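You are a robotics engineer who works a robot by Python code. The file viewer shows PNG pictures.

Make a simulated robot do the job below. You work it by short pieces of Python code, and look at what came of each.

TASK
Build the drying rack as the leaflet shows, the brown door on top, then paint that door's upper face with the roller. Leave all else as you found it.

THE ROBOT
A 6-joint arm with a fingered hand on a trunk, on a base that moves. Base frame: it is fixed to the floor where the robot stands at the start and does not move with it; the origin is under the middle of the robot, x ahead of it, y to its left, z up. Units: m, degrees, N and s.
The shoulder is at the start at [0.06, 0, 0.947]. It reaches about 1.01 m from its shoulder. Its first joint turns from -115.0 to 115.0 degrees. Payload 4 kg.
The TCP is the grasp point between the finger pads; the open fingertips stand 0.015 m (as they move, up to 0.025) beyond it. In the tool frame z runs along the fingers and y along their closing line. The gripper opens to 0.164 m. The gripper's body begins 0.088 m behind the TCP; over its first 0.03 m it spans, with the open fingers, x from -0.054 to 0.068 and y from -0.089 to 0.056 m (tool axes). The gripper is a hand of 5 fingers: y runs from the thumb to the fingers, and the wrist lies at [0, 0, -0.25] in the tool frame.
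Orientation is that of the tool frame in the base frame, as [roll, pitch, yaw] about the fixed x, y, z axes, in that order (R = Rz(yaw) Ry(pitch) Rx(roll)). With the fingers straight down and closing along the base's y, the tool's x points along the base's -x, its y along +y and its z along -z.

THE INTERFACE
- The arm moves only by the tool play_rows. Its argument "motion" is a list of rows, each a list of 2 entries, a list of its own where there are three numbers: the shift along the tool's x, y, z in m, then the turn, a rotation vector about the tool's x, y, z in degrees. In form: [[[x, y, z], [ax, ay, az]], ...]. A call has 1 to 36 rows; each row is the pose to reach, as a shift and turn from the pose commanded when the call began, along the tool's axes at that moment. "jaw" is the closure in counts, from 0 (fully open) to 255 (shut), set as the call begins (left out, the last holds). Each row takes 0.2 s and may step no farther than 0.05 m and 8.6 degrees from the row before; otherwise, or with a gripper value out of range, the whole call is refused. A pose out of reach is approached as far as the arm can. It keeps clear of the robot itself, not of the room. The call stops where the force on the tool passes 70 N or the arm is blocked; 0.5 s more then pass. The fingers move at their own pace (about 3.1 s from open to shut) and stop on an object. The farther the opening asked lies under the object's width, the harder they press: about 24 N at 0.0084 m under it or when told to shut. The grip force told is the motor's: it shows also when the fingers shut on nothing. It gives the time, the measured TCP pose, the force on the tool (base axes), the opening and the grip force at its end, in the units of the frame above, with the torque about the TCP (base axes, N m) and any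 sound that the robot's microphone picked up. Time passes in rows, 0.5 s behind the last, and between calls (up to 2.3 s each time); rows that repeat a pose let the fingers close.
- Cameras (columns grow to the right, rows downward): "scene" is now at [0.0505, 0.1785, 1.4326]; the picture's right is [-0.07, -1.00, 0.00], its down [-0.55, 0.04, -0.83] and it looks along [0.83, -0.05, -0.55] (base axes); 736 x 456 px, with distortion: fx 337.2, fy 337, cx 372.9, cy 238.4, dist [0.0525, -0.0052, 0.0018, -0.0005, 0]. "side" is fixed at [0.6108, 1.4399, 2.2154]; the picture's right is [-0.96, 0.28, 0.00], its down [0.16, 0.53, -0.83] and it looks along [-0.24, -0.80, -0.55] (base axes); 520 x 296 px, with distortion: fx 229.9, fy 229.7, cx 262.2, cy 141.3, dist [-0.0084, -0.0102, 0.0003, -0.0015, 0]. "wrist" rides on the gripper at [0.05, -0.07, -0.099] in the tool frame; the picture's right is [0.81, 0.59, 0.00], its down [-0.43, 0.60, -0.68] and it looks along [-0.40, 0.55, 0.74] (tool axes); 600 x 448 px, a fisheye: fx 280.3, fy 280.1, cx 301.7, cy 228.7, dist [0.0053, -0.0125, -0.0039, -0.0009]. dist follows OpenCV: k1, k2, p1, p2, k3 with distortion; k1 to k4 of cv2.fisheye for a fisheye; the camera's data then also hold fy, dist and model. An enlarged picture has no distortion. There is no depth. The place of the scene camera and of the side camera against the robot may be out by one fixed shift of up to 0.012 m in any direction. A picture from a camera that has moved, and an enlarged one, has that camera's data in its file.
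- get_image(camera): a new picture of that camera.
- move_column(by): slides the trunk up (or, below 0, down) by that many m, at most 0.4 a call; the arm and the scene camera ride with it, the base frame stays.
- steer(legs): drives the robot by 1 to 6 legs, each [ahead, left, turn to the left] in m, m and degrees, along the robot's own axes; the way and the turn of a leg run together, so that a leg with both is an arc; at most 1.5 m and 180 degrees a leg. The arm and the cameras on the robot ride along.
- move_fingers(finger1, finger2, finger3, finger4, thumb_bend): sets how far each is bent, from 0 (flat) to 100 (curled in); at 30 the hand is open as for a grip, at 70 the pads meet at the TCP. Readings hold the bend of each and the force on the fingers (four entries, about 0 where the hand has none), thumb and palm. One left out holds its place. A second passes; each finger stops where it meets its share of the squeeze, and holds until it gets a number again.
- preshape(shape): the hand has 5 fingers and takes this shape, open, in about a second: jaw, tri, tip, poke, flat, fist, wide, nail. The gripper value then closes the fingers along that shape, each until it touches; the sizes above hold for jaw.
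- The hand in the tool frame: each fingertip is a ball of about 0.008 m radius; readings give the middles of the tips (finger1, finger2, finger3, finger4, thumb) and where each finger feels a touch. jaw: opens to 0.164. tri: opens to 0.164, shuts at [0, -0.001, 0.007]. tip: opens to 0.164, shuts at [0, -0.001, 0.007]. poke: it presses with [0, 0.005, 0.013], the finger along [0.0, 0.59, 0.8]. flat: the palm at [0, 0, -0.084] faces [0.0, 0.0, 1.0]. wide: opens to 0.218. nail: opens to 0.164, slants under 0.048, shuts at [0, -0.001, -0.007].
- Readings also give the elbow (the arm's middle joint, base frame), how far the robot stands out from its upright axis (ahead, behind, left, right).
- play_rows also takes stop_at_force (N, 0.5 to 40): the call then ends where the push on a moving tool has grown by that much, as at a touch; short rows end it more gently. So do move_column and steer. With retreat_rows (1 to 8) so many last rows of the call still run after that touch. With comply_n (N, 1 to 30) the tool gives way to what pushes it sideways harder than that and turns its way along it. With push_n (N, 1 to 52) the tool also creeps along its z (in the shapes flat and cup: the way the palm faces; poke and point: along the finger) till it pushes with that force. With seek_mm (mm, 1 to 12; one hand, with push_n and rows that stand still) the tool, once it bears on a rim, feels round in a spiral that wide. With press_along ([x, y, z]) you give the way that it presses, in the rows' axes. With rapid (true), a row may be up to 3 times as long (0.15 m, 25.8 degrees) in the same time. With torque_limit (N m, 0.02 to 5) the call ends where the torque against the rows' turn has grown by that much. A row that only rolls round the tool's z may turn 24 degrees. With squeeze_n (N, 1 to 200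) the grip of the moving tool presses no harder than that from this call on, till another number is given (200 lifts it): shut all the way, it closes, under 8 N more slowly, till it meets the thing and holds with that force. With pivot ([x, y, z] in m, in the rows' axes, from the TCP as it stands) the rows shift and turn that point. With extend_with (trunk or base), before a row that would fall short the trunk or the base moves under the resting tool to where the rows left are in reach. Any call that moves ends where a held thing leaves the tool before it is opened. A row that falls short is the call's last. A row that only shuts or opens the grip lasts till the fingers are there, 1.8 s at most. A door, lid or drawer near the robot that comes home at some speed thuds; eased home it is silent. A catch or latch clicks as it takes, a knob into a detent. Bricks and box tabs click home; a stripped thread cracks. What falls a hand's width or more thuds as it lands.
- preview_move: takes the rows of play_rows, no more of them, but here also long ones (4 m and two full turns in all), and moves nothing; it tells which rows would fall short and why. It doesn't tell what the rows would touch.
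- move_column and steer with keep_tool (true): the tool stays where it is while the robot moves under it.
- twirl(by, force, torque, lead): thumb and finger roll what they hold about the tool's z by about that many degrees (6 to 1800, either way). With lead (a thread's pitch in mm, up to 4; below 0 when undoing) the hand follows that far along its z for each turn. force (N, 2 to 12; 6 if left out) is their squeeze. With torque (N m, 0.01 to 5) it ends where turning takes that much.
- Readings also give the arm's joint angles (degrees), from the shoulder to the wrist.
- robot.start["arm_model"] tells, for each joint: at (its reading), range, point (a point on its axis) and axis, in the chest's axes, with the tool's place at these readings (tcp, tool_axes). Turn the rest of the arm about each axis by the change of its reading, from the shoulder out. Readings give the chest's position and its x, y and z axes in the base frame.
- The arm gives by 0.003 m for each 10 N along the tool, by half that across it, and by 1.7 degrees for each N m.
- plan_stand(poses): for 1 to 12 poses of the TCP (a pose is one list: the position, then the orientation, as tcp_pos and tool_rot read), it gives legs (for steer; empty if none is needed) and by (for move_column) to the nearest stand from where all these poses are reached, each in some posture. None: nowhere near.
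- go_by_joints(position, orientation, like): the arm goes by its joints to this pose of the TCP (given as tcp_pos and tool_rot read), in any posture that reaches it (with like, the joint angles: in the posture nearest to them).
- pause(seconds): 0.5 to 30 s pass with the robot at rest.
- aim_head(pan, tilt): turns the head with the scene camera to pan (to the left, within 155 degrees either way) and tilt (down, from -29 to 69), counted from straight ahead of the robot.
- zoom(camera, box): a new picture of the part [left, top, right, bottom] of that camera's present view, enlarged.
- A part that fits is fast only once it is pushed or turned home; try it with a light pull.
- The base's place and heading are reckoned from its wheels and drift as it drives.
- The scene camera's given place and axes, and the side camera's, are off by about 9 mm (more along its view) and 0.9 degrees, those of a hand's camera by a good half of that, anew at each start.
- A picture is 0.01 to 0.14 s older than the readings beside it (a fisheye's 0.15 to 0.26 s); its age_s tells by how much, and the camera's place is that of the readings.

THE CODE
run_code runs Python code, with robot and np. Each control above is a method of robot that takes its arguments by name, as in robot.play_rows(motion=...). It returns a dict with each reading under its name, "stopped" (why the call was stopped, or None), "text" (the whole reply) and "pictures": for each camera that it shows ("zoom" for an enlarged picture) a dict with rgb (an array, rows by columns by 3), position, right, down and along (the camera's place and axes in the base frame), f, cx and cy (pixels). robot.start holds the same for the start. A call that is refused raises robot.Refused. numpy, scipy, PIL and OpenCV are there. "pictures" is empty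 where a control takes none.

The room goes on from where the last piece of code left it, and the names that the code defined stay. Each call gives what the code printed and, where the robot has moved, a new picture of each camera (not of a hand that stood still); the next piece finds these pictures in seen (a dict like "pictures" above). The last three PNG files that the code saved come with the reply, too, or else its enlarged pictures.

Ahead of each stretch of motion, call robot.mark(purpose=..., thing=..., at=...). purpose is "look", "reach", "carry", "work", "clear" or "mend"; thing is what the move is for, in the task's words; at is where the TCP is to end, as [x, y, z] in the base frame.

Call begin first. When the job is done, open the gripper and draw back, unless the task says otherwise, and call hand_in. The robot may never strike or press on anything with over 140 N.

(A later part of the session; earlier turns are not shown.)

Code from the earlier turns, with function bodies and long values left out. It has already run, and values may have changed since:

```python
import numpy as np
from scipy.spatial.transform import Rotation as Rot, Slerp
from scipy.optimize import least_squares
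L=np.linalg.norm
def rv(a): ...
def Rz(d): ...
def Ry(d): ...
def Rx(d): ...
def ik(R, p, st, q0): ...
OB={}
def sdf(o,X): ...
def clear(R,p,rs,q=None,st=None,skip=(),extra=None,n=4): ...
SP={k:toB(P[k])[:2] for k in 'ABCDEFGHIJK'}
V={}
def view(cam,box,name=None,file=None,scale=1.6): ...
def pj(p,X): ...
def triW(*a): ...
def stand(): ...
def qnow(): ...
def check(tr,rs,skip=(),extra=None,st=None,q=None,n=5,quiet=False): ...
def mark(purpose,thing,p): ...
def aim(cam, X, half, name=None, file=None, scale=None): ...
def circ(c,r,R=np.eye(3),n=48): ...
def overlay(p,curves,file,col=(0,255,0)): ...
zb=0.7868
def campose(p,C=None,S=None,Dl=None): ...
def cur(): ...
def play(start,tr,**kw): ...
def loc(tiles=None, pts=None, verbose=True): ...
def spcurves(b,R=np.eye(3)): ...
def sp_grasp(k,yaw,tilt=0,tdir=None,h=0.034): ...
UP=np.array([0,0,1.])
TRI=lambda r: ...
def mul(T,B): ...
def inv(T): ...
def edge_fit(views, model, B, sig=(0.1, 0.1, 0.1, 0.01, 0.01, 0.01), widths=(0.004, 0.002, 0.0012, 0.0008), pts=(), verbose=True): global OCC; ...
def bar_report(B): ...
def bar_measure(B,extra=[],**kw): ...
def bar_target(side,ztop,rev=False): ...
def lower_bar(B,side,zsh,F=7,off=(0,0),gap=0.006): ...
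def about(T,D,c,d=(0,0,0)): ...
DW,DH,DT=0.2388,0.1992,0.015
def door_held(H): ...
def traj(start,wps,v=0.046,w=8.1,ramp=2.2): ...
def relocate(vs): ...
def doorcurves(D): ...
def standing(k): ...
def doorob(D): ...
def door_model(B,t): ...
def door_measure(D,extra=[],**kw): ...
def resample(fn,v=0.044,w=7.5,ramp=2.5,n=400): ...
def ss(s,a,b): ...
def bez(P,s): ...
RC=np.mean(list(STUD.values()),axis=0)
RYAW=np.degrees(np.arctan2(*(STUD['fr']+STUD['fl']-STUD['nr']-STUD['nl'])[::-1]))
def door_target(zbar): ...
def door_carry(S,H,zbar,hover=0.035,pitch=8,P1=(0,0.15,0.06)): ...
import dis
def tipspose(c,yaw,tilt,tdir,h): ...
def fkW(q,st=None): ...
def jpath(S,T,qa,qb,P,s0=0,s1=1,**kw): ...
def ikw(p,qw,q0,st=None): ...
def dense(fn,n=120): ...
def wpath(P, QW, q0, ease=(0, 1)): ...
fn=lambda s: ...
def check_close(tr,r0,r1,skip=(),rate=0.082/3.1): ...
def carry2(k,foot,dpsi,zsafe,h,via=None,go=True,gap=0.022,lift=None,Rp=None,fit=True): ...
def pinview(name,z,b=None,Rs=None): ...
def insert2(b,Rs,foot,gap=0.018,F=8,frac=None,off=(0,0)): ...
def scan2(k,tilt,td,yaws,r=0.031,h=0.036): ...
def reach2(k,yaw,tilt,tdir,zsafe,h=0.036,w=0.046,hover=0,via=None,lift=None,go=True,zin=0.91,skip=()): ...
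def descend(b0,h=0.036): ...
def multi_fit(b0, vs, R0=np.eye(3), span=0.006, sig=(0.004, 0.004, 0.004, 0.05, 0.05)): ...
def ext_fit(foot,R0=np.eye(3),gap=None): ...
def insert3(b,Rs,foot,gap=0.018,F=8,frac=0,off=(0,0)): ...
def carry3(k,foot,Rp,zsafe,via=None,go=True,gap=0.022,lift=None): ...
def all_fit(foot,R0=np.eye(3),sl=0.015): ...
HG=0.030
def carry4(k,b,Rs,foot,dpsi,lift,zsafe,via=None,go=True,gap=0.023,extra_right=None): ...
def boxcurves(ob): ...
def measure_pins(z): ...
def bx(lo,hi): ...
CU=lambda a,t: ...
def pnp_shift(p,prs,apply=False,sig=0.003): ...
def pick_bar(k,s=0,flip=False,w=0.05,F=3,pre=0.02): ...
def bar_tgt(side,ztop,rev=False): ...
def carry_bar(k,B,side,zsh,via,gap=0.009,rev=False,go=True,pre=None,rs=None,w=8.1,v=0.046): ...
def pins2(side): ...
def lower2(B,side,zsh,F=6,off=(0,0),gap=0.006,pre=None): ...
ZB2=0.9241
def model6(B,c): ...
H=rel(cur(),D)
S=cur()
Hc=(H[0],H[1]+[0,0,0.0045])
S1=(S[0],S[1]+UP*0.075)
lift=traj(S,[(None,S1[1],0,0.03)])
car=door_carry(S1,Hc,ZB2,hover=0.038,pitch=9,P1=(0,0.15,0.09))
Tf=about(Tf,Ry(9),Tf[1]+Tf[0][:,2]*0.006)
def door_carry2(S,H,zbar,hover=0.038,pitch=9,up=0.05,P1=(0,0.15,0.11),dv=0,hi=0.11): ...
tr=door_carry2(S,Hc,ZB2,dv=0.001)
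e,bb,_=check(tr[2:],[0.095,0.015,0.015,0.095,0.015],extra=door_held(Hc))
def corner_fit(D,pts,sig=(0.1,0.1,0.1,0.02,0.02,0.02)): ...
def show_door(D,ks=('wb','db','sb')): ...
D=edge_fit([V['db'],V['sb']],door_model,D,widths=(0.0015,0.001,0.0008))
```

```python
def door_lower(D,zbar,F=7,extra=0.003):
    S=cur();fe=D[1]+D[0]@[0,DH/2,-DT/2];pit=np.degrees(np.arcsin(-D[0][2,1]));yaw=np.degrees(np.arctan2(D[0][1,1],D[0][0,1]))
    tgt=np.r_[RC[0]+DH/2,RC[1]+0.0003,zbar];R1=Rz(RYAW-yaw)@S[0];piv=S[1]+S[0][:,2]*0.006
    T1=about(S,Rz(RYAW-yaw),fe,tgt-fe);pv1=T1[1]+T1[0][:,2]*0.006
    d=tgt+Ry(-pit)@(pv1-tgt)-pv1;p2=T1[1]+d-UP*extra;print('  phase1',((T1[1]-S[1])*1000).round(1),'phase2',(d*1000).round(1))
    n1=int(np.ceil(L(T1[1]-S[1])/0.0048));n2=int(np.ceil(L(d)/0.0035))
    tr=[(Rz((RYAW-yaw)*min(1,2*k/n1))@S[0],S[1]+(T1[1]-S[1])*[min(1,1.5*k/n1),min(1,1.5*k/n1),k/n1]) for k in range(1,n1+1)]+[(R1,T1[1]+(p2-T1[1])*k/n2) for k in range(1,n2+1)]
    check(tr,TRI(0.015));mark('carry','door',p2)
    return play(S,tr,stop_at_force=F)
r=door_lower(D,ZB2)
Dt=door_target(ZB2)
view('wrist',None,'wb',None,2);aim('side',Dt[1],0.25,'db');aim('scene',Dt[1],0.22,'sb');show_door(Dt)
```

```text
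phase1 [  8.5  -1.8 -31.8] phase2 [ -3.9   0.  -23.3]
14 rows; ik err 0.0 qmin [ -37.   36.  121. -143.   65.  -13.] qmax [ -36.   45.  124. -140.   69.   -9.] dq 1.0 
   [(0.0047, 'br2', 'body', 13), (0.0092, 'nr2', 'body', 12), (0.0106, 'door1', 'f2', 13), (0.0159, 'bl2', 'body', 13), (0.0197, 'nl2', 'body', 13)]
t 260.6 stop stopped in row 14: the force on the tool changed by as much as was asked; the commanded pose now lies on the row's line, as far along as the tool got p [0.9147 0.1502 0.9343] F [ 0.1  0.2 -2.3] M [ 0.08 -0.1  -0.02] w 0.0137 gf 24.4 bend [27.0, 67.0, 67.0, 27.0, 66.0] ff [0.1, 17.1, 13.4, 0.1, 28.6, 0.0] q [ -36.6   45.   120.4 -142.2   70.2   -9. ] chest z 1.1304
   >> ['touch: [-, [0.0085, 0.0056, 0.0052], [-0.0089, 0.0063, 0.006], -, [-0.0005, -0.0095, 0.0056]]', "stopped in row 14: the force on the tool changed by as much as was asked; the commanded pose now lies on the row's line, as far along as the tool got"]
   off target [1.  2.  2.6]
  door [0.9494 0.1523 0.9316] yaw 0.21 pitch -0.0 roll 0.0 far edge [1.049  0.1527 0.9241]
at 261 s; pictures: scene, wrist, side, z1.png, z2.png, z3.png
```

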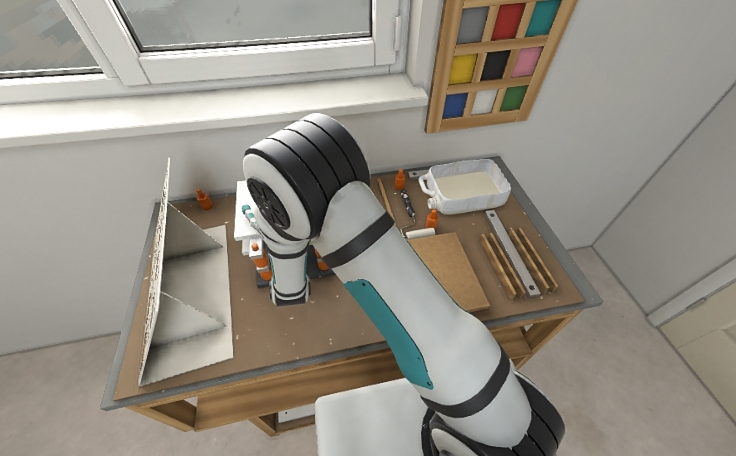

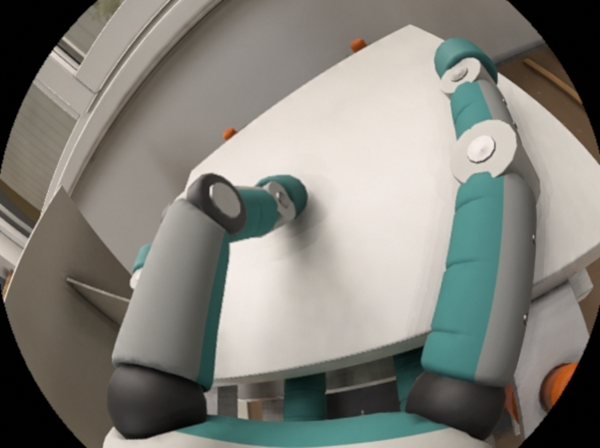

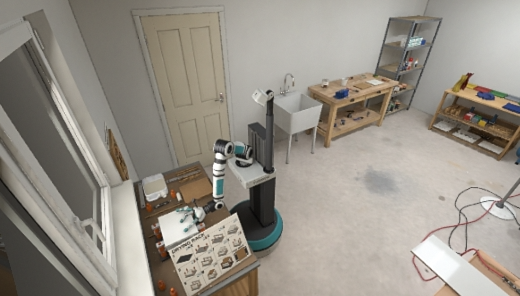

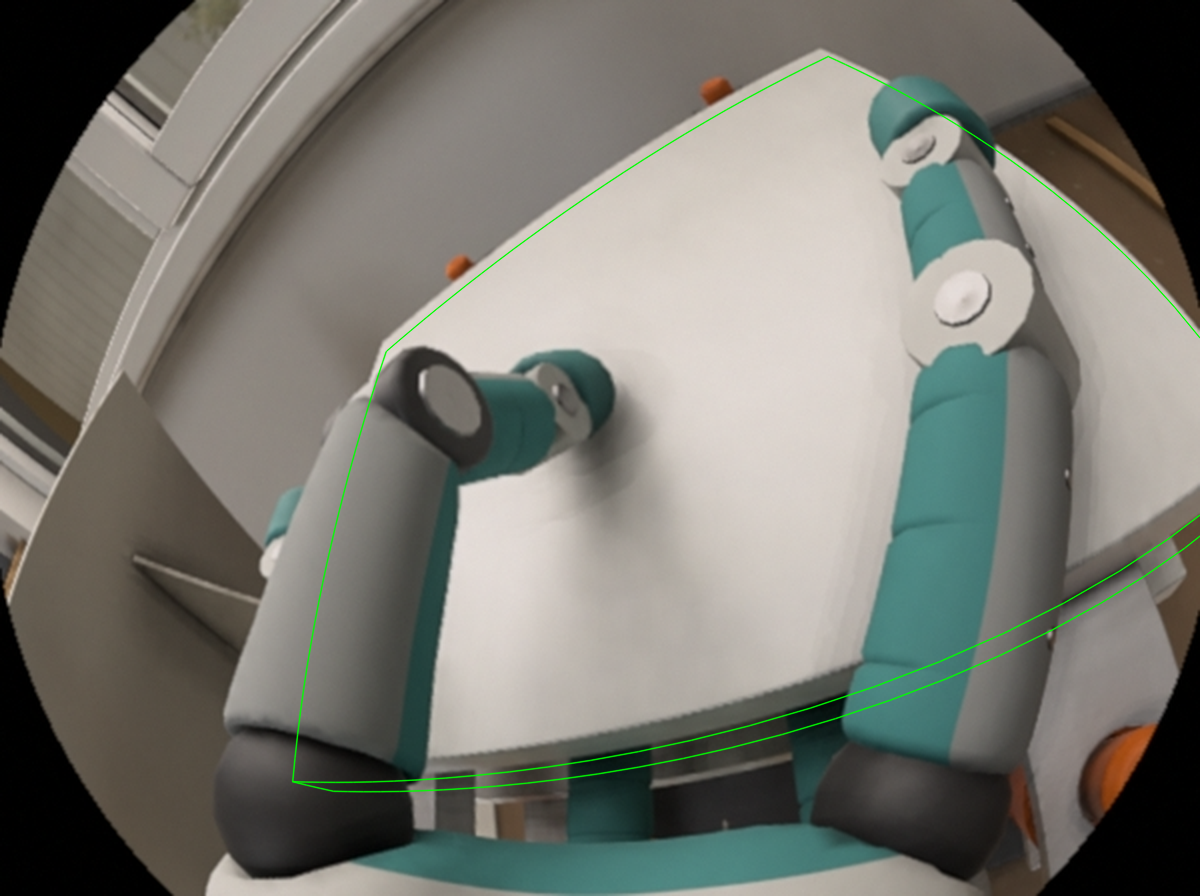

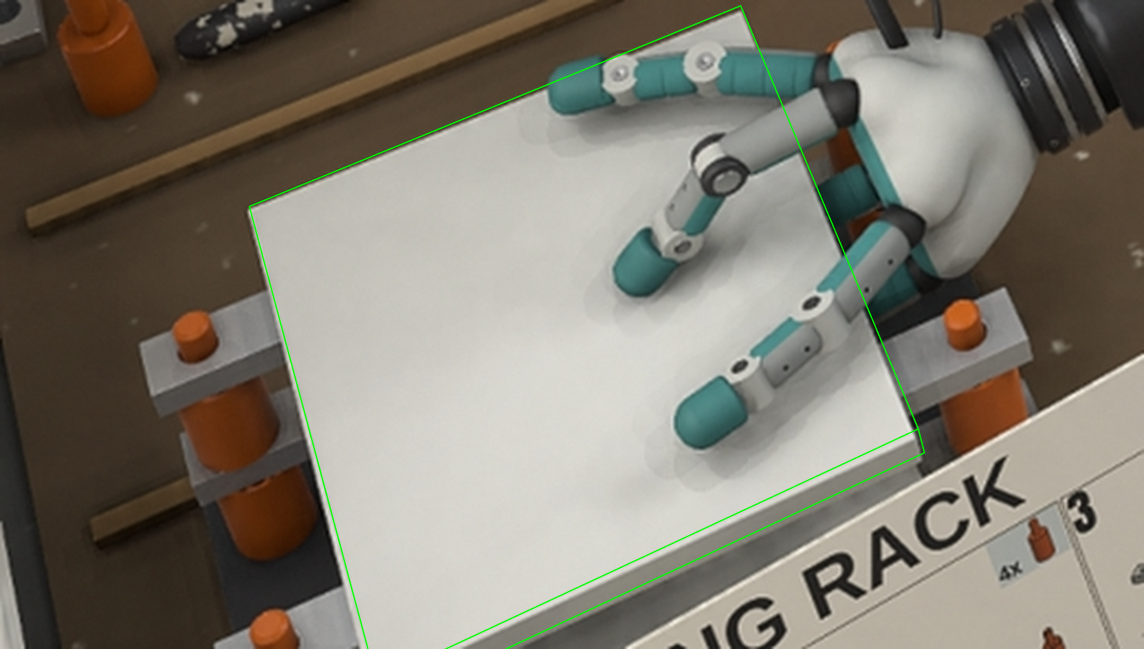

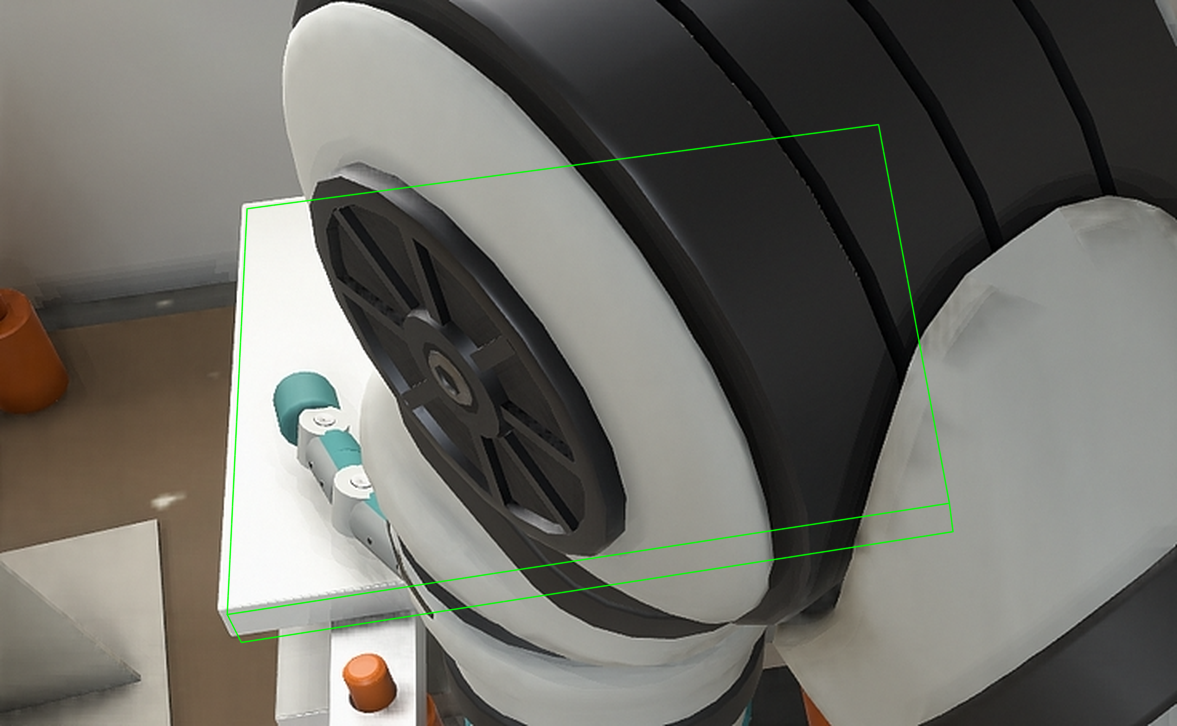

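```python
OB['door2']=doorob((Dt[0],Dt[1]+[0.0005,0.002,0]))
X=np.array([0.99,-0.25,0.81])
p=aim('scene',X,0.2,'t1');overlay(p,[],'z1.png')
p=aim('side',X,0.17,'t2');overlay(p,[],'z2.png')
```

```text
at 261 s; pictures: z1.png, z2.png
```

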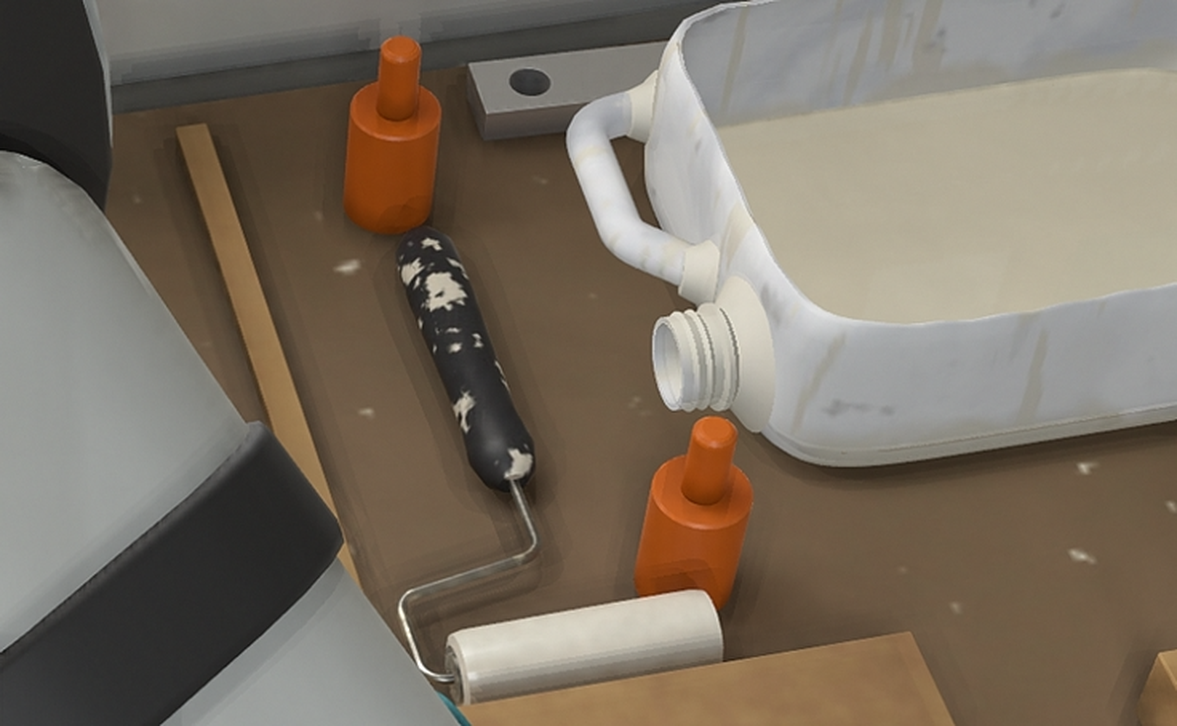

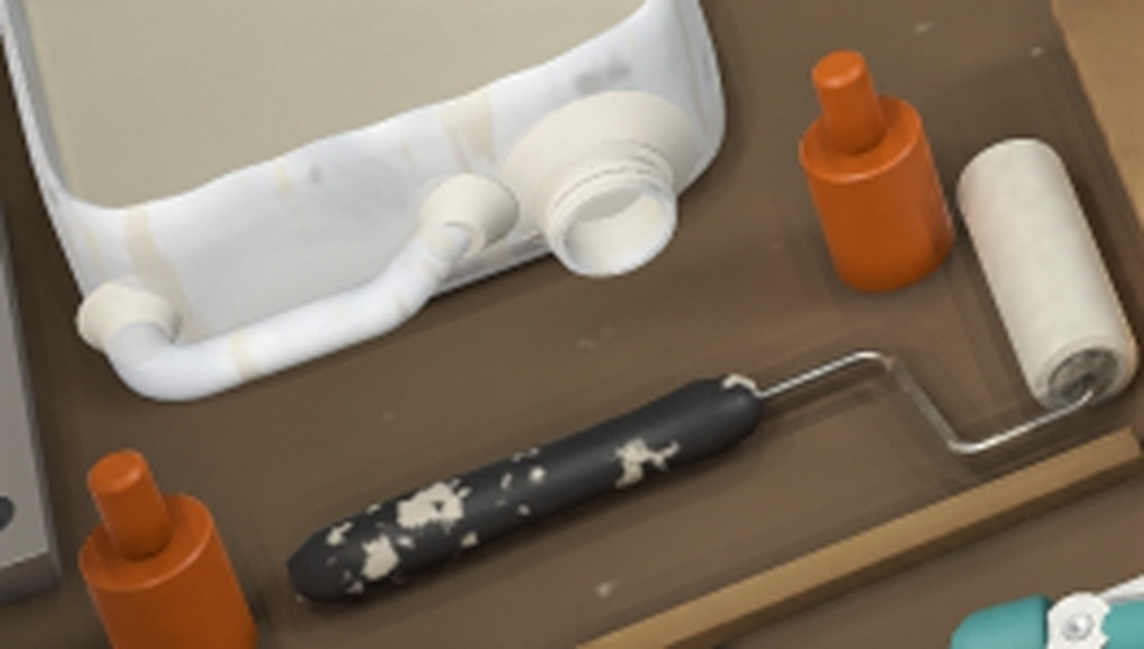

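```python
P_={}
for n,a,b in [('spout',(668,363),(615,232)),('hbend1',(590,130),(158,372)),('hbend2',(622,237),(395,305)),('hroot1',(650,108),(130,318)),('hroot2',(708,272),(467,212)),('wire0',(515,482),(762,394)),('wire1',(532,556),(875,354)),('wire2',(402,598),(963,449)),('axL',(453,678),(1088,382)),('hend',(420,240),(298,578))]:
    P_[n]=triW(('t1',a),('t2',b));print(n,P_[n])
dis.dis(sdf)
```

```text
spout (array([ 0.9731, -0.2708,  0.8205]), array([0.0005, 0.0005]))
hbend1 (array([ 1.0882, -0.2793,  0.8213]), array([0.0008, 0.0008]))
hbend2 (array([ 1.03  , -0.2718,  0.8234]), array([0.0011, 0.0011]))
hroot1 (array([ 1.0918, -0.3018,  0.8237]), array([0.0001, 0.0001]))
hroot2 (array([ 1.0066, -0.2947,  0.8251]), array([0.0008, 0.0008]))
wire0 (array([ 0.9513, -0.2144,  0.7978]), array([0.0006, 0.0006]))
wire1 (array([ 0.921 , -0.2122,  0.7972]), array([0.0006, 0.0006]))
wire2 (array([ 0.9091, -0.1648,  0.7997]), array([0.0005, 0.0005]))
axL (array([ 0.8743, -0.172 ,  0.7992]), array([0.0008, 0.0008]))
hend (array([ 1.0706, -0.2141,  0.7958]), array([0.0002, 0.0002]))
  52           RESUME                   0

  53           LOAD_FAST                0 (o)
               LOAD_CONST               1 (0)
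               BINARY_SUBSCR
               LOAD_CONST               2 ('b')
               COMPARE_OP              88 (bool(==))
               POP_JUMP_IF_FALSE      109 (to L1)

  54           LOAD_GLOBAL              0 (np)
               LOAD_ATTR                2 (abs)
               PUSH_NULL
               LOAD_FAST_LOAD_FAST     16 (X, o)
               LOAD_CONST               3 (1)
               BINARY_SUBSCR
               BINARY_OP               10 (-)
               LOAD_FAST                0 (o)
               LOAD_CONST               4 (2)
               BINARY_SUBSCR
               BINARY_OP                4 (@)
               CALL                     1
               LOAD_FAST                0 (o)
               LOAD_CONST               5 (3)
               BINARY_SUBSCR
               BINARY_OP               10 (-)
               STORE_FAST               2 (q)
               LOAD_GLOBAL              5 (L + NULL)
               LOAD_GLOBAL              0 (np)
               LOAD_ATTR                6 (maximum)
               PUSH_NULL
               LOAD_FAST                2 (q)
               LOAD_CONST               1 (0)
               CALL                     2
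               LOAD_CONST               3 (1)
               LOAD_CONST               6 (('axis',))
               CALL_KW                  2
               LOAD_GLOBAL              0 (np)
               LOAD_ATTR                8 (minimum)
               PUSH_NULL
               LOAD_FAST                2 (q)
               LOAD_ATTR               11 (max + NULL|self)
               LOAD_CONST               3 (1)
               CALL                     1
               LOAD_CONST               1 (0)
               CALL                     2
               BINARY_OP                0 (+)
               RETURN_VALUE

  55   L1:     LOAD_FAST                0 (o)
               LOAD_CONST               1 (0)
               BINARY_SUBSCR
               LOAD_CONST               7 ('c')
               COMPARE_OP              88 (bool(==))
               POP_JUMP_IF_FALSE      163 (to L2)

  56           LOAD_FAST                0 (o)
               UNPACK_SEQUENCE          5
               STORE_FAST_STORE_FAST   52 (_, c)
               STORE_FAST_STORE_FAST   86 (r, z0)
               STORE_FAST               7 (z1)
               LOAD_GLOBAL              0 (np)
               LOAD_ATTR               12 (c_)
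               LOAD_GLOBAL              5 (L + NULL)
               LOAD_FAST                1 (X)
               LOAD_CONST               0 (None)
               LOAD_CONST               0 (None)
               BUILD_SLICE              2
               LOAD_CONST               0 (None)
               LOAD_CONST               4 (2)
               BUILD_SLICE              2
               BUILD_TUPLE              2
               BINARY_SUBSCR
               LOAD_FAST                4 (c)
               BINARY_OP               10 (-)
               LOAD_CONST               3 (1)
               LOAD_CONST               6 (('axis',))
               CALL_KW                  2
               LOAD_FAST                5 (r)
               BINARY_OP               10 (-)
               LOAD_GLOBAL              0 (np)
               LOAD_ATTR                2 (abs)
               PUSH_NULL
               LOAD_FAST                1 (X)
               LOAD_CONST               0 (None)
               LOAD_CONST               0 (None)
               BUILD_SLICE              2
               LOAD_CONST               4 (2)
               BUILD_TUPLE              2
               BINARY_SUBSCR
               LOAD_FAST_LOAD_FAST    103 (z0, z1)
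               BINARY_OP                0 (+)
               LOAD_CONST               4 (2)
               BINARY_OP               11 (/)
               BINARY_OP               10 (-)
               CALL                     1
               LOAD_FAST_LOAD_FAST    118 (z1, z0)
               BINARY_OP               10 (-)
               LOAD_CONST               4 (2)
               BINARY_OP               11 (/)
               BINARY_OP               10 (-)
               BUILD_TUPLE              2
               BINARY_SUBSCR
               STORE_FAST               2 (q)
               LOAD_GLOBAL              5 (L + NULL)
               LOAD_GLOBAL              0 (np)
               LOAD_ATTR                6 (maximum)
               PUSH_NULL
               LOAD_FAST                2 (q)
               LOAD_CONST               1 (0)
               CALL                     2
               LOAD_CONST               3 (1)
               LOAD_CONST               6 (('axis',))
               CALL_KW                  2
               LOAD_GLOBAL              0 (np)
               LOAD_ATTR                8 (minimum)
               PUSH_NULL
               LOAD_FAST                2 (q)
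               LOAD_ATTR               11 (max + NULL|self)
               LOAD_CONST               3 (1)
               CALL                     1
               LOAD_CONST               1 (0)
               CALL                     2
               BINARY_OP                0 (+)
               RETURN_VALUE

  57   L2:     LOAD_GLOBAL              0 (np)
               LOAD_ATTR               14 (min)
               PUSH_NULL
               LOAD_FAST                0 (o)
               LOAD_CONST               3 (1)
               BINARY_SUBSCR
               GET_ITER
               LOAD_FAST_AND_CLEAR      8 (k)
               SWAP                     2
       L3:     BUILD_LIST               0
               SWAP                     2
               GET_ITER
       L4:     FOR_ITER                14 (to L5)
               STORE_FAST               8 (k)
               LOAD_GLOBAL             17 (sdf + NULL)
               LOAD_FAST_LOAD_FAST    129 (k, X)
               CALL                     2
               LIST_APPEND              2
               JUMP_BACKWARD           16 (to L4)
       L5:     END_FOR
               POP_TOP
       L6:     SWAP                     2
               STORE_FAST               8 (k)
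               LOAD_CONST               1 (0)
               LOAD_CONST               6 (('axis',))
               CALL_KW                  2
               RETURN_VALUE

  --   L7:     SWAP                     2
               POP_TOP

  57           SWAP                     2
               STORE_FAST               8 (k)
               RERAISE                  0
ExceptionTable:
  L3 to L6 -> L7 [4]
at 261 s; pictures: none, as the robot has not moved
```

```python
def sdf(o,X):
    t=o[0]
    if t=='b': q=np.abs((X-o[1])@o[2])-o[3];return L(np.maximum(q,0),axis=1)+np.minimum(q.max(1),0)
    if t=='c': _,c,r,z0,z1=o;q=np.c_[L(X[:,:2]-c,axis=1)-r,np.abs(X[:,2]-(z0+z1)/2)-(z1-z0)/2];return L(np.maximum(q,0),axis=1)+np.minimum(q.max(1),0)
    if t in 'sy':
        _,a,b,r=o;a=np.array(a);b=np.array(b);l=L(b-a);d=(b-a)/l;s=(X-a)@d
        if t=='s': return L(X-a-np.clip(s,0,l)[:,None]*d,axis=1)-r
        q=np.c_[L(X-a-s[:,None]*d,axis=1)-r,np.abs(s-l/2)-l/2];return L(np.maximum(q,0),axis=1)+np.minimum(q.max(1),0)
    if t=='r': _,c,R,h,rr=o;q=np.abs((X-c)@R);q2=q[:,:2]-(h[:2]-rr);d=L(np.maximum(q2,0),axis=1)+np.minimum(q2.max(1),0)-rr;w=np.c_[d,q[:,2]-h[2]];return L(np.maximum(w,0),axis=1)+np.minimum(w.max(1),0)
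    return np.min([sdf(k,X) for k in o[1]],axis=0)
def cylcurves(a,b,r):
    a=np.array(a);b=np.array(b);z=(b-a)/L(b-a);x=np.cross(z,[0.1,0.2,1]);x/=L(x);R=np.array([x,np.cross(z,x),z]).T
    return [circ(a,r,R),circ(b,r,R)]
RL=np.array([0.8742,-0.1725,0.8012]);RR=np.array([0.8762,-0.2535,0.8012]);rr_=0.0143
OB['roller']=('u',[('y',RL,RR,rr_),('s',[1.062,-0.2141,0.797],[0.960,-0.2143,0.797],0.0105),('s',P_['wire0'][0],P_['wire1'][0],0.002),('s',P_['wire2'][0],P_['wire1'][0],0.002)])
OB['tray']=('u',[('r',np.array([1.0225,-0.4168,0.8235]),np.eye(3),np.array([0.0865,0.115,0.037]),0.03),('y',[0.973,-0.2705,0.8205],[0.973,-0.30,0.8205],0.0155),('y',[0.973,-0.29,0.8205],[0.973,-0.305,0.8205],0.024),('s',P_['hbend1'][0],P_['hbend2'][0],0.0085),('s',P_['hbend1'][0],P_['hroot1'][0],0.0085),('s',P_['hroot2'][0],P_['hbend2'][0],0.0085)])
cs=cylcurves(RL,RR,rr_)+cylcurves([1.062,-0.2141,0.797],[0.960,-0.2143,0.797],0.0105)+cylcurves([0.973,-0.2705,0.8205],[0.973,-0.30,0.8205],0.0155)+spcurves(np.r_[SP['I'],zb])+spcurves(np.r_[SP['B'],zb])
overlay(V['t1'],cs,'z1.png');overlay(V['t2'],cs,'z2.png')
for k,opts in [('I',[(0,0),(8,0),(8,180),(8,150),(14,150),(14,180),(8,90),(14,120)]),('B',[(8,0),(10,0),(10,30),(10,-30),(14,0)])]:
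    for tilt,td in opts:
        o=[(clear(*sp_grasp(k,y,tilt,td,0.033),0.031,skip=(k,'bench'))[0],y) for y in range(-72,0,4)]
        o.sort(reverse=True);print(k,tilt,td,o[:2])
```

```text
I 0 0 [((0.0009, 'tray', 'f4'), -4), ((0.0007, 'tray', 'f4'), -8)]
I 8 0 [((0.0011, 'roller', 't2'), -8), ((0.0011, 'roller', 't1'), -12)]
I 8 180 [((-0.0008, 'tray', 'f4'), -56), ((-0.002, 'tray', 'f4'), -8)]
I 8 150 [((-0.0009, 'tray', 'f4'), -56), ((-0.0032, 'tray', 'f4'), -4)]
I 14 150 [((-0.005, 'tray', 'f4'), -56), ((-0.0063, 'tray', 'f3'), -60)]
I 14 180 [((-0.004, 'tray', 'f3'), -60), ((-0.0044, 'tray', 'f4'), -56)]
I 8 90 [((-0.0007, 'tray', 'f4'), -4), ((-0.0007, 'tray', 'f3'), -60)]
I 14 120 [((-0.0026, 'tray', 'f3'), -56), ((-0.0052, 'tray', 'f3'), -72)]
B 8 0 [((0.0098, 'roller', 't5'), -48), ((0.0084, 'roller', 't1'), -44)]
B 10 0 [((0.0093, 'roller', 't5'), -48), ((0.0078, 'roller', 't1'), -44)]
B 10 30 [((0.0091, 'roller', 't1'), -44), ((0.0084, 'roller', 't5'), -48)]
B 10 -30 [((0.0091, 'roller', 't5'), -52), ((0.0089, 'roller', 't1'), -48)]
B 14 0 [((0.0086, 'roller', 't5'), -48), ((0.0068, 'roller', 't1'), -44)]
at 261 s; pictures: z1.png, z2.png
```

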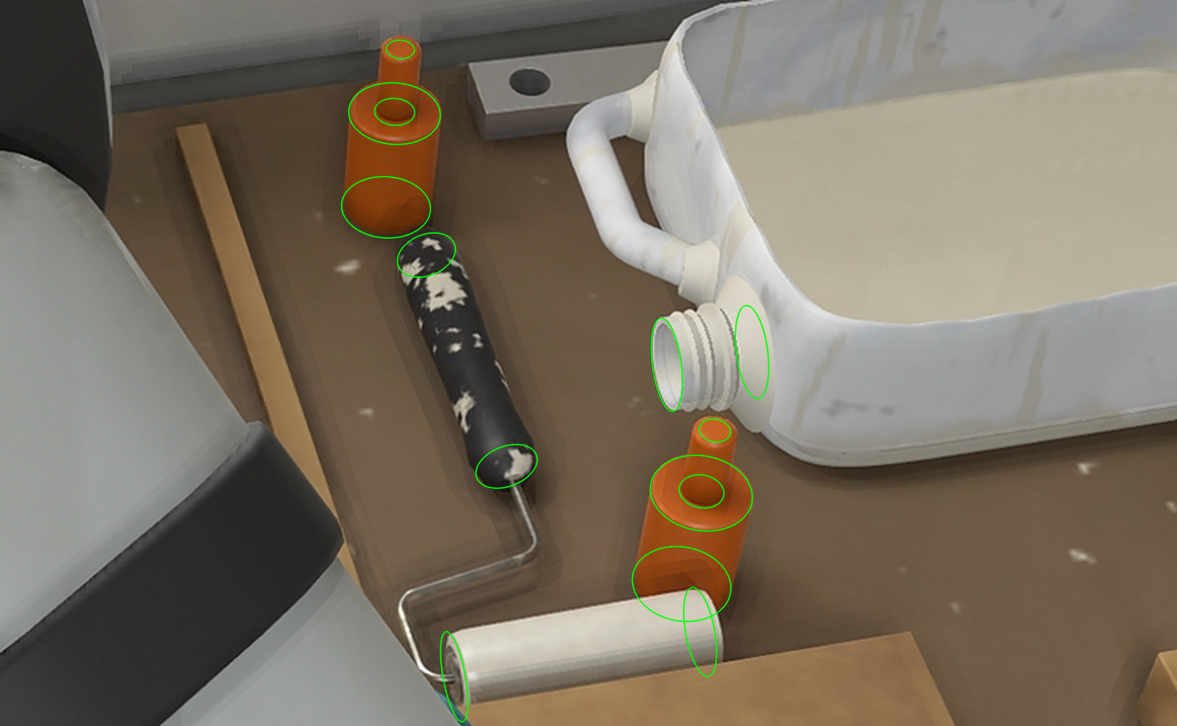

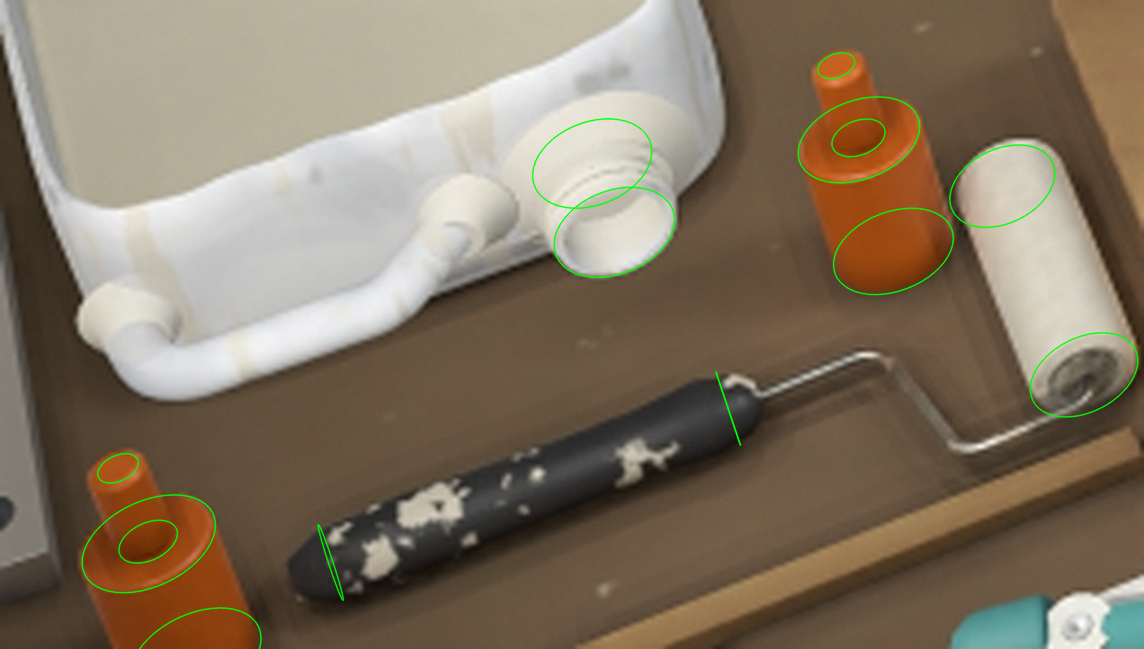

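```python
def rrect(c,h,rr,z,yaw=0):
    o=[]
    for sx,sy,a0 in[(1,1,0),(-1,1,90),(-1,-1,180),(1,-1,270)]:
        for a in np.radians(np.linspace(a0,a0+90,8)): o.append([sx*(h[0]-rr)+rr*np.cos(a),sy*(h[1]-rr)+rr*np.sin(a),0])
    o.append(o[0]);return np.array(o)@Rz(yaw).T+np.r_[c[:2],z]
X=np.array([1.02,-0.42,0.83]);p1=aim('scene',X,0.2,'t3');p2=aim('side',X,0.22,'t4')
TC=np.array([1.0235,-0.4168]);TH_=np.array([0.0845,0.114])
cs=[rrect(TC,TH_,0.027,0.857),rrect(TC,TH_-0.002,0.025,0.815)]
overlay(p1,cs,'z1.png');overlay(p2,cs,'z2.png')
```

```text
at 261 s; pictures: z1.png, z2.png
```

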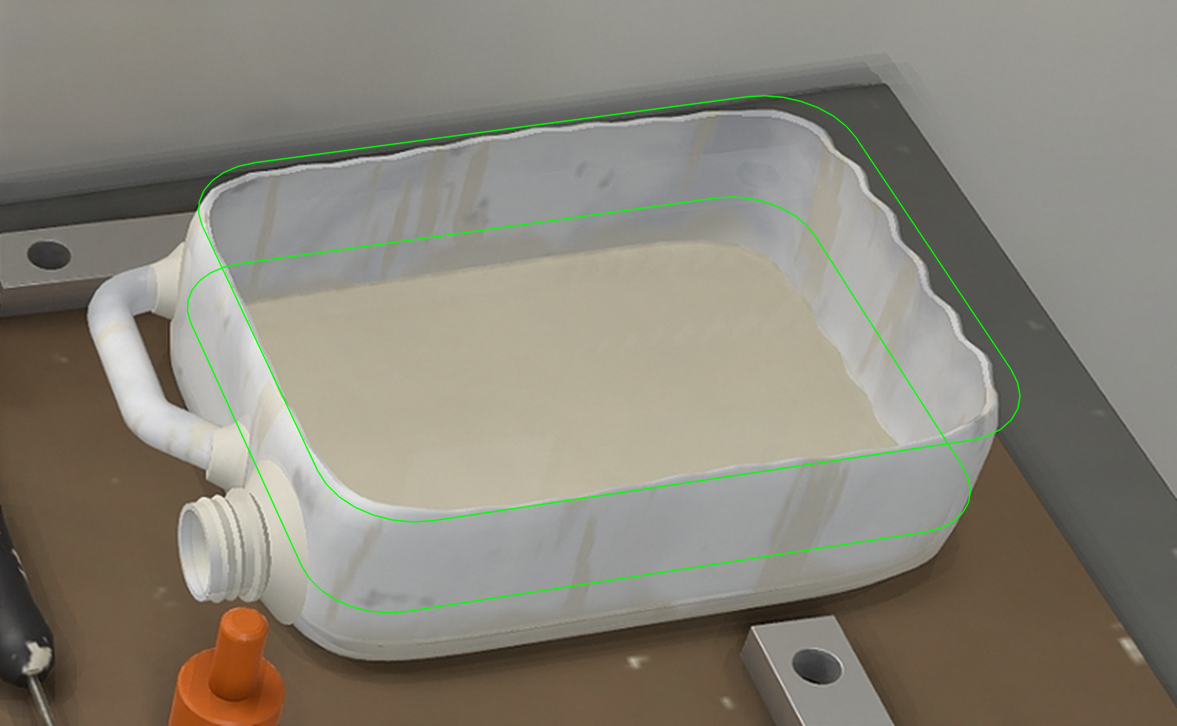

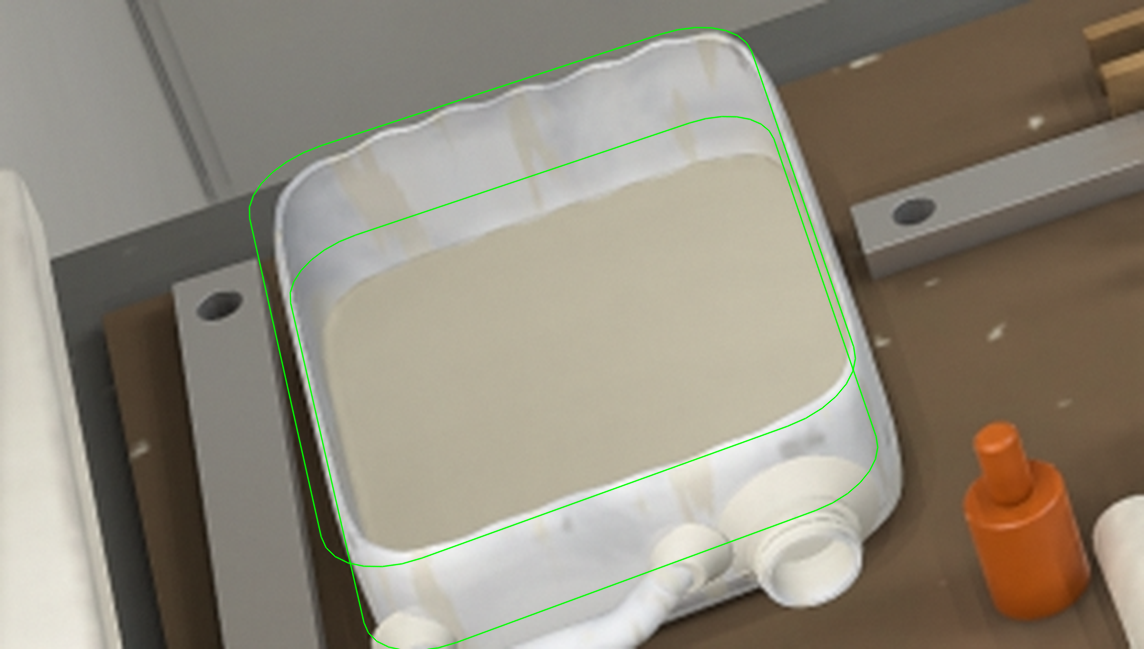

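```python
rr_=0.0138;RL=np.array([0.8738,-0.1735,0.8007]);RR=np.array([0.8748,-0.2535,0.8007])
OB['roller']=('u',[('y',RL,RR,rr_)]+OB['roller'][1][1:])
OB['tray']=('u',[('r',np.array([1.0195,-0.412,0.812]),np.eye(3),np.array([0.087,0.117,0.025]),0.035),('r',np.array([1.021,-0.4145,0.84]),np.eye(3),np.array([0.083,0.111,0.019]),0.028)]+OB['tray'][1][1:])
res_=[]
for tilt,td in [(0,0)]+[(t,d) for t in(5,10,15) for d in range(-120,121,30)]:
    for y in list(range(-72,0,4)):
        c=clear(*sp_grasp('I',y,tilt,td,0.034),0.030,skip=('I',))
        res_.append((c[0][0],tilt,td,y,c[:2]))
res_.sort(key=lambda a:-a[0])
for a in res_[:8]: print(a)
```

```text
(0.0037, 5, 30, -4, [(0.0037, 'roller', 't2'), (0.0039, 'tray', 'f4')])
(0.0037, 10, 30, -4, [(0.0037, 'roller', 't2'), (0.0051, 'tray', 'f4')])
(0.0036, 5, -30, -8, [(0.0036, 'roller', 't2'), (0.0041, 'tray', 'f4')])
(0.0035, 5, 0, -8, [(0.0035, 'roller', 't1'), (0.0035, 'tray', 'f4')])
(0.0035, 15, 30, -4, [(0.0035, 'brown', 'f1'), (0.0037, 'roller', 't2')])
(0.0034, 5, -90, -8, [(0.0034, 'roller', 't2'), (0.0037, 'tray', 'f4')])
(0.0034, 15, 60, -72, [(0.0034, 'tray', 'f3'), (0.0051, 'roller', 't1')])
(0.0033, 5, -60, -8, [(0.0033, 'roller', 't2'), (0.0041, 'tray', 'f4')])
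at 261 s; pictures: none, as the robot has not moved
```

```python
import inspect
names=['cur','stand','qnow','ori','traj','resample','ik','ikw','wpath','jpath','dense','check','check_close','clear','play','upd','mark','jawc','view','aim','overlay','pj','atz','triW','sp_grasp','scan2','reach2','descend','carry3','carry4','all_fit','ext_fit','insert3','pinview','measure_pins','bar_grasp','bar_frame','bar_held','pick_bar','bar_measure','carry_bar','pins2','lower2','bar_tgt','door_target','door_held','door_model','door_measure','door_carry2','corner_fit','show_door','door_lower','relocate','edge_fit','tipspose','TRI','CU','barob','doorob','spacer','bx','fkW','loc','pnp_shift','circ','boxcurves','cylcurves','rrect']
print(list(OB.keys()))
print(SP)
print(cur(), qnow(), stand())
```

```text
cur ()
stand ()
qnow ()
ori (yaw, tilt=0, tdir=0)
traj (start, wps, v=0.046, w=8.1, ramp=2.2)
resample (fn, v=0.044, w=7.5, ramp=2.5, n=400)
ik (R, p, st, q0)
ikw (p, qw, q0, st=None)
wpath (P, QW, q0, ease=(0, 1))
jpath (S, T, qa, qb, P, s0=0, s1=1, **kw)
dense (fn, n=120)
check (tr, rs, skip=(), extra=None, st=None, q=None, n=5, quiet=False)
check_close (tr, r0, r1, skip=(), rate=0.026451612903225806)
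clear (R, p, rs, q=None, st=None, skip=(), extra=None, n=4)
play (start, tr, **kw)
upd (r, show=True, pred=None)
mark (purpose, thing, p)
jawc (w)
view (cam, box, name=None, file=None, scale=1.6)
aim (cam, X, half, name=None, file=None, scale=None)
overlay (p, curves, file, col=(0, 255, 0))
pj (p, X)
atz (k, uv, z)
triW (*a)
sp_grasp (k, yaw, tilt=0, tdir=None, h=0.034)
scan2 (k, tilt, td, yaws, r=0.031, h=0.036)
descend (b0, h=0.036)
carry3 (k, foot, Rp, zsafe, via=None, go=True, gap=0.022, lift=None)
carry4 (k, b, Rs, foot, dpsi, lift, zsafe, via=None, go=True, gap=0.023, extra_right=None)
all_fit (foot, R0=array([[1., 0., 0.],
       [0., 1., 0.],
       [0., 0., 1.]]), sl=0.015)
ext_fit (foot, R0=array([[1., 0., 0.],
       [0., 1., 0.],
       [0., 0., 1.]]), gap=None)
insert3 (b, Rs, foot, gap=0.018, F=8, frac=0, off=(0, 0))
pinview (name, z, b=None, Rs=None)
measure_pins (z)
bar_grasp (k, s=0, flip=False, tilt=0, lean=0, dz=0.0092)
bar_frame (a, b, roll=0)
bar_held (HBAR)
pick_bar (k, s=0, flip=False, w=0.05, F=3, pre=0.02)
bar_measure (B, extra=[], **kw)
carry_bar (k, B, side, zsh, via, gap=0.009, rev=False, go=True, pre=None, rs=None, w=8.1, v=0.046)
pins2 (side)
lower2 (B, side, zsh, F=6, off=(0, 0), gap=0.006, pre=None)
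bar_tgt (side, ztop, rev=False)
door_target (zbar)
door_held (H)
door_model (B, t)
door_measure (D, extra=[], **kw)
door_carry2 (S, H, zbar, hover=0.038, pitch=9, up=0.05, P1=(0, 0.15, 0.11), dv=0, hi=0.11)
corner_fit (D, pts, sig=(0.1, 0.1, 0.1, 0.02, 0.02, 0.02))
show_door (D, ks=('wb', 'db', 'sb'))
door_lower (D, zbar, F=7, extra=0.003)
relocate (vs)
edge_fit (views, model, B, sig=(0.1, 0.1, 0.1, 0.01, 0.01, 0.01), widths=(0.004, 0.002, 0.0012, 0.0008), pts=(), verbose=True)
tipspose (c, yaw, tilt, tdir, h)
TRI (r)
CU (a, t)
barob (a, b)
doorob (D)
spacer (u, v, z)
bx (lo, hi)
fkW (q, st=None)
loc (tiles=None, pts=None, verbose=True)
pnp_shift (p, prs, apply=False, sig=0.003)
circ (c, r, R=array([[1., 0., 0.],
       [0., 1., 0.],
       [0., 0., 1.]]), n=48)
boxcurves (ob)
cylcurves (a, b, r)
rrect (c, h, rr, z, yaw=0)
['bench', 'wall', 'sill', 'sample', 'leaf', 'plate', 'B', 'I', 'K', 'L', 'b3', 'b5', 'stick1', 'stick2', 'tray', 'roller', 'brown', 'hold1', 'hold2', 'nr1', 'nl1', 'fl1', 'fr1', 'bl1', 'br1', 'door1', 'fl2', 'fr2', 'nl2', 'nr2', 'bl2', 'br2', 'door2']
{'B': array([ 1.0988, -0.2097]), 'I': array([ 0.9077, -0.2596]), 'K': array([1.1283, 0.4113]), 'L': array([1.0789, 0.4884])}
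(array([[ 0.0156, -0.141 ,  0.9899],
       [-0.9999, -0.0056,  0.0149],
       [ 0.0034, -0.99  , -0.141 ]]), array([0.9147, 0.1502, 0.9343])) [ -36.6   45.   120.4 -142.2   70.2   -9. ] (np.float64(0.27287220880709917), np.float64(-0.10039948207146057), np.float64(-0.09200373621633112), np.float64(1.1304000000000003))
at 261 s; pictures: none, as the robot has not moved
```

```python
S=cur();q0=qnow()
view('scene',None,None,'z1.png',1.6);view('side',None,None,'z2.png',2);view('wrist',None,None,'z3.png',1.4)
S1=(S[0],S[1]-UP*0.001)
pa=S1[1]+[-0.08,0,0]; qa=ik(Ry(4)@S1[0],pa,stand(),q0)
print(qa)
print(OB['door2'],OB['door1'])
for k in ['I','B','K','L','b3','b5','tray','roller','brown','hold1','hold2','stick1','stick2','plate']: print(k,OB[k])
print(HG)
```

```text
(array([ -43.8456,   39.4511,  131.3614, -135.3577,   71.2065,   -6.7294]), np.float64(5.17764503734664e-13))
('b', array([0.9499, 0.1543, 0.9316]), array([[ 0.0036,  1.    ,  0.    ],
       [-1.    ,  0.0036,  0.    ],
       [ 0.    ,  0.    ,  1.    ]]), array([0.1194, 0.0996, 0.0075])) ('b', array([0.9494, 0.1523, 0.8714]), array([[ 0.0036,  1.    ,  0.    ],
       [-1.    ,  0.0036,  0.    ],
       [ 0.    ,  0.    ,  1.    ]]), array([0.1194, 0.0996, 0.0075]))
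I ('u', [('c', array([ 0.9077, -0.2596]), 0.016, np.float64(0.7869200141913265), np.float64(0.8319200141913266)), ('c', array([ 0.9077, -0.2596]), 0.007, np.float64(0.8319200141913266), np.float64(0.8599200141913265))])
B ('u', [('c', array([ 1.0988, -0.2097]), 0.016, np.float64(0.7869200141913265), np.float64(0.8319200141913266)), ('c', array([ 1.0988, -0.2097]), 0.007, np.float64(0.8319200141913266), np.float64(0.8599200141913265))])
K ('u', [('c', array([1.1283, 0.4113]), 0.016, np.float64(0.7869200141913265), np.float64(0.8319200141913266)), ('c', array([1.1283, 0.4113]), 0.007, np.float64(0.8319200141913266), np.float64(0.8599200141913265))])
L ('u', [('c', array([1.0789, 0.4884]), 0.016, np.float64(0.7869200141913265), np.float64(0.8319200141913266)), ('c', array([1.0789, 0.4884]), 0.007, np.float64(0.8319200141913266), np.float64(0.8599200141913265))])
b3 ('b', array([ 1.1332, -0.4031,  0.7938]), array([[ 0.0396, -0.9992,  0.    ],
       [ 0.9992,  0.0396, -0.    ],
       [ 0.    ,  0.    ,  1.    ]]), array([0.15  , 0.0145, 0.007 ]))
b5 ('b', array([ 0.7742, -0.4509,  0.7938]), array([[ 0.9996,  0.0276,  0.    ],
       [-0.0276,  0.9996,  0.    ],
       [ 0.    , -0.    ,  1.    ]]), array([0.15  , 0.0145, 0.007 ]))
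tray ('u', [('r', array([ 1.0195, -0.412 ,  0.812 ]), array([[1., 0., 0.],
       [0., 1., 0.],
       [0., 0., 1.]]), array([0.087, 0.117, 0.025]), 0.035), ('r', array([ 1.021 , -0.4145,  0.84  ]), array([[1., 0., 0.],
       [0., 1., 0.],
       [0., 0., 1.]]), array([0.083, 0.111, 0.019]), 0.028), ('y', [0.973, -0.2705, 0.8205], [0.973, -0.3, 0.8205], 0.0155), ('y', [0.973, -0.29, 0.8205], [0.973, -0.305, 0.8205], 0.024), ('s', array([ 1.0882, -0.2793,  0.8213]), array([ 1.03  , -0.2718,  0.8234]), 0.0085), ('s', array([ 1.0882, -0.2793,  0.8213]), array([ 1.0918, -0.3018,  0.8237]), 0.0085), ('s', array([ 1.0066, -0.2947,  0.8251]), array([ 1.03  , -0.2718,  0.8234]), 0.0085)])
roller ('u', [('y', array([ 0.8738, -0.1735,  0.8007]), array([ 0.8748, -0.2535,  0.8007]), 0.0138), ('s', [1.062, -0.2141, 0.797], [0.96, -0.2143, 0.797], 0.0105), ('s', array([ 0.9513, -0.2144,  0.7978]), array([ 0.921 , -0.2122,  0.7972]), 0.002), ('s', array([ 0.9091, -0.1648,  0.7997]), array([ 0.921 , -0.2122,  0.7972]), 0.002)])
brown ('b', array([ 0.7275, -0.2092,  0.8142]), array([[1., 0., 0.],
       [0., 1., 0.],
       [0., 0., 1.]]), array([0.1195, 0.1002, 0.0076]))
hold1 ('u', [('b', array([ 0.7285, -0.3866,  0.802 ]), array([[1., 0., 0.],
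       [0., 1., 0.],
       [0., 0., 1.]]), array([0.0995, 0.0041, 0.015 ])), ('b', array([ 0.7285, -0.4136,  0.802 ]), array([[1., 0., 0.],
       [0., 1., 0.],
       [0., 0., 1.]]), array([0.0995, 0.0042, 0.015 ]))])
hold2 ('u', [('b', array([ 0.7285, -0.4772,  0.802 ]), array([[1., 0., 0.],
       [0., 1., 0.],
       [0., 0., 1.]]), array([0.0995, 0.0043, 0.015 ])), ('b', array([ 0.7285, -0.5042,  0.802 ]), array([[1., 0., 0.],
       [0., 1., 0.],
       [0., 0., 1.]]), array([0.0995, 0.0042, 0.015 ]))])
stick1 ('b', array([1.008 , 0.0302, 0.7903]), array([[1., 0., 0.],
       [0., 1., 0.],
       [0., 0., 1.]]), array([0.138 , 0.006 , 0.0033]))
stick2 ('b', array([ 1.0075, -0.1518,  0.7903]), array([[1., 0., 0.],
       [0., 1., 0.],
       [0., 0., 1.]]), array([0.1385, 0.006 , 0.0033]))
plate ('b', array([0.9497, 0.152 , 0.7959]), array([[1., 0., 0.],
       [0., 1., 0.],
       [0., 0., 1.]]), array([0.1537, 0.105 , 0.009 ]))
0.03
at 261 s; pictures: z1.png, z2.png, z3.png
```

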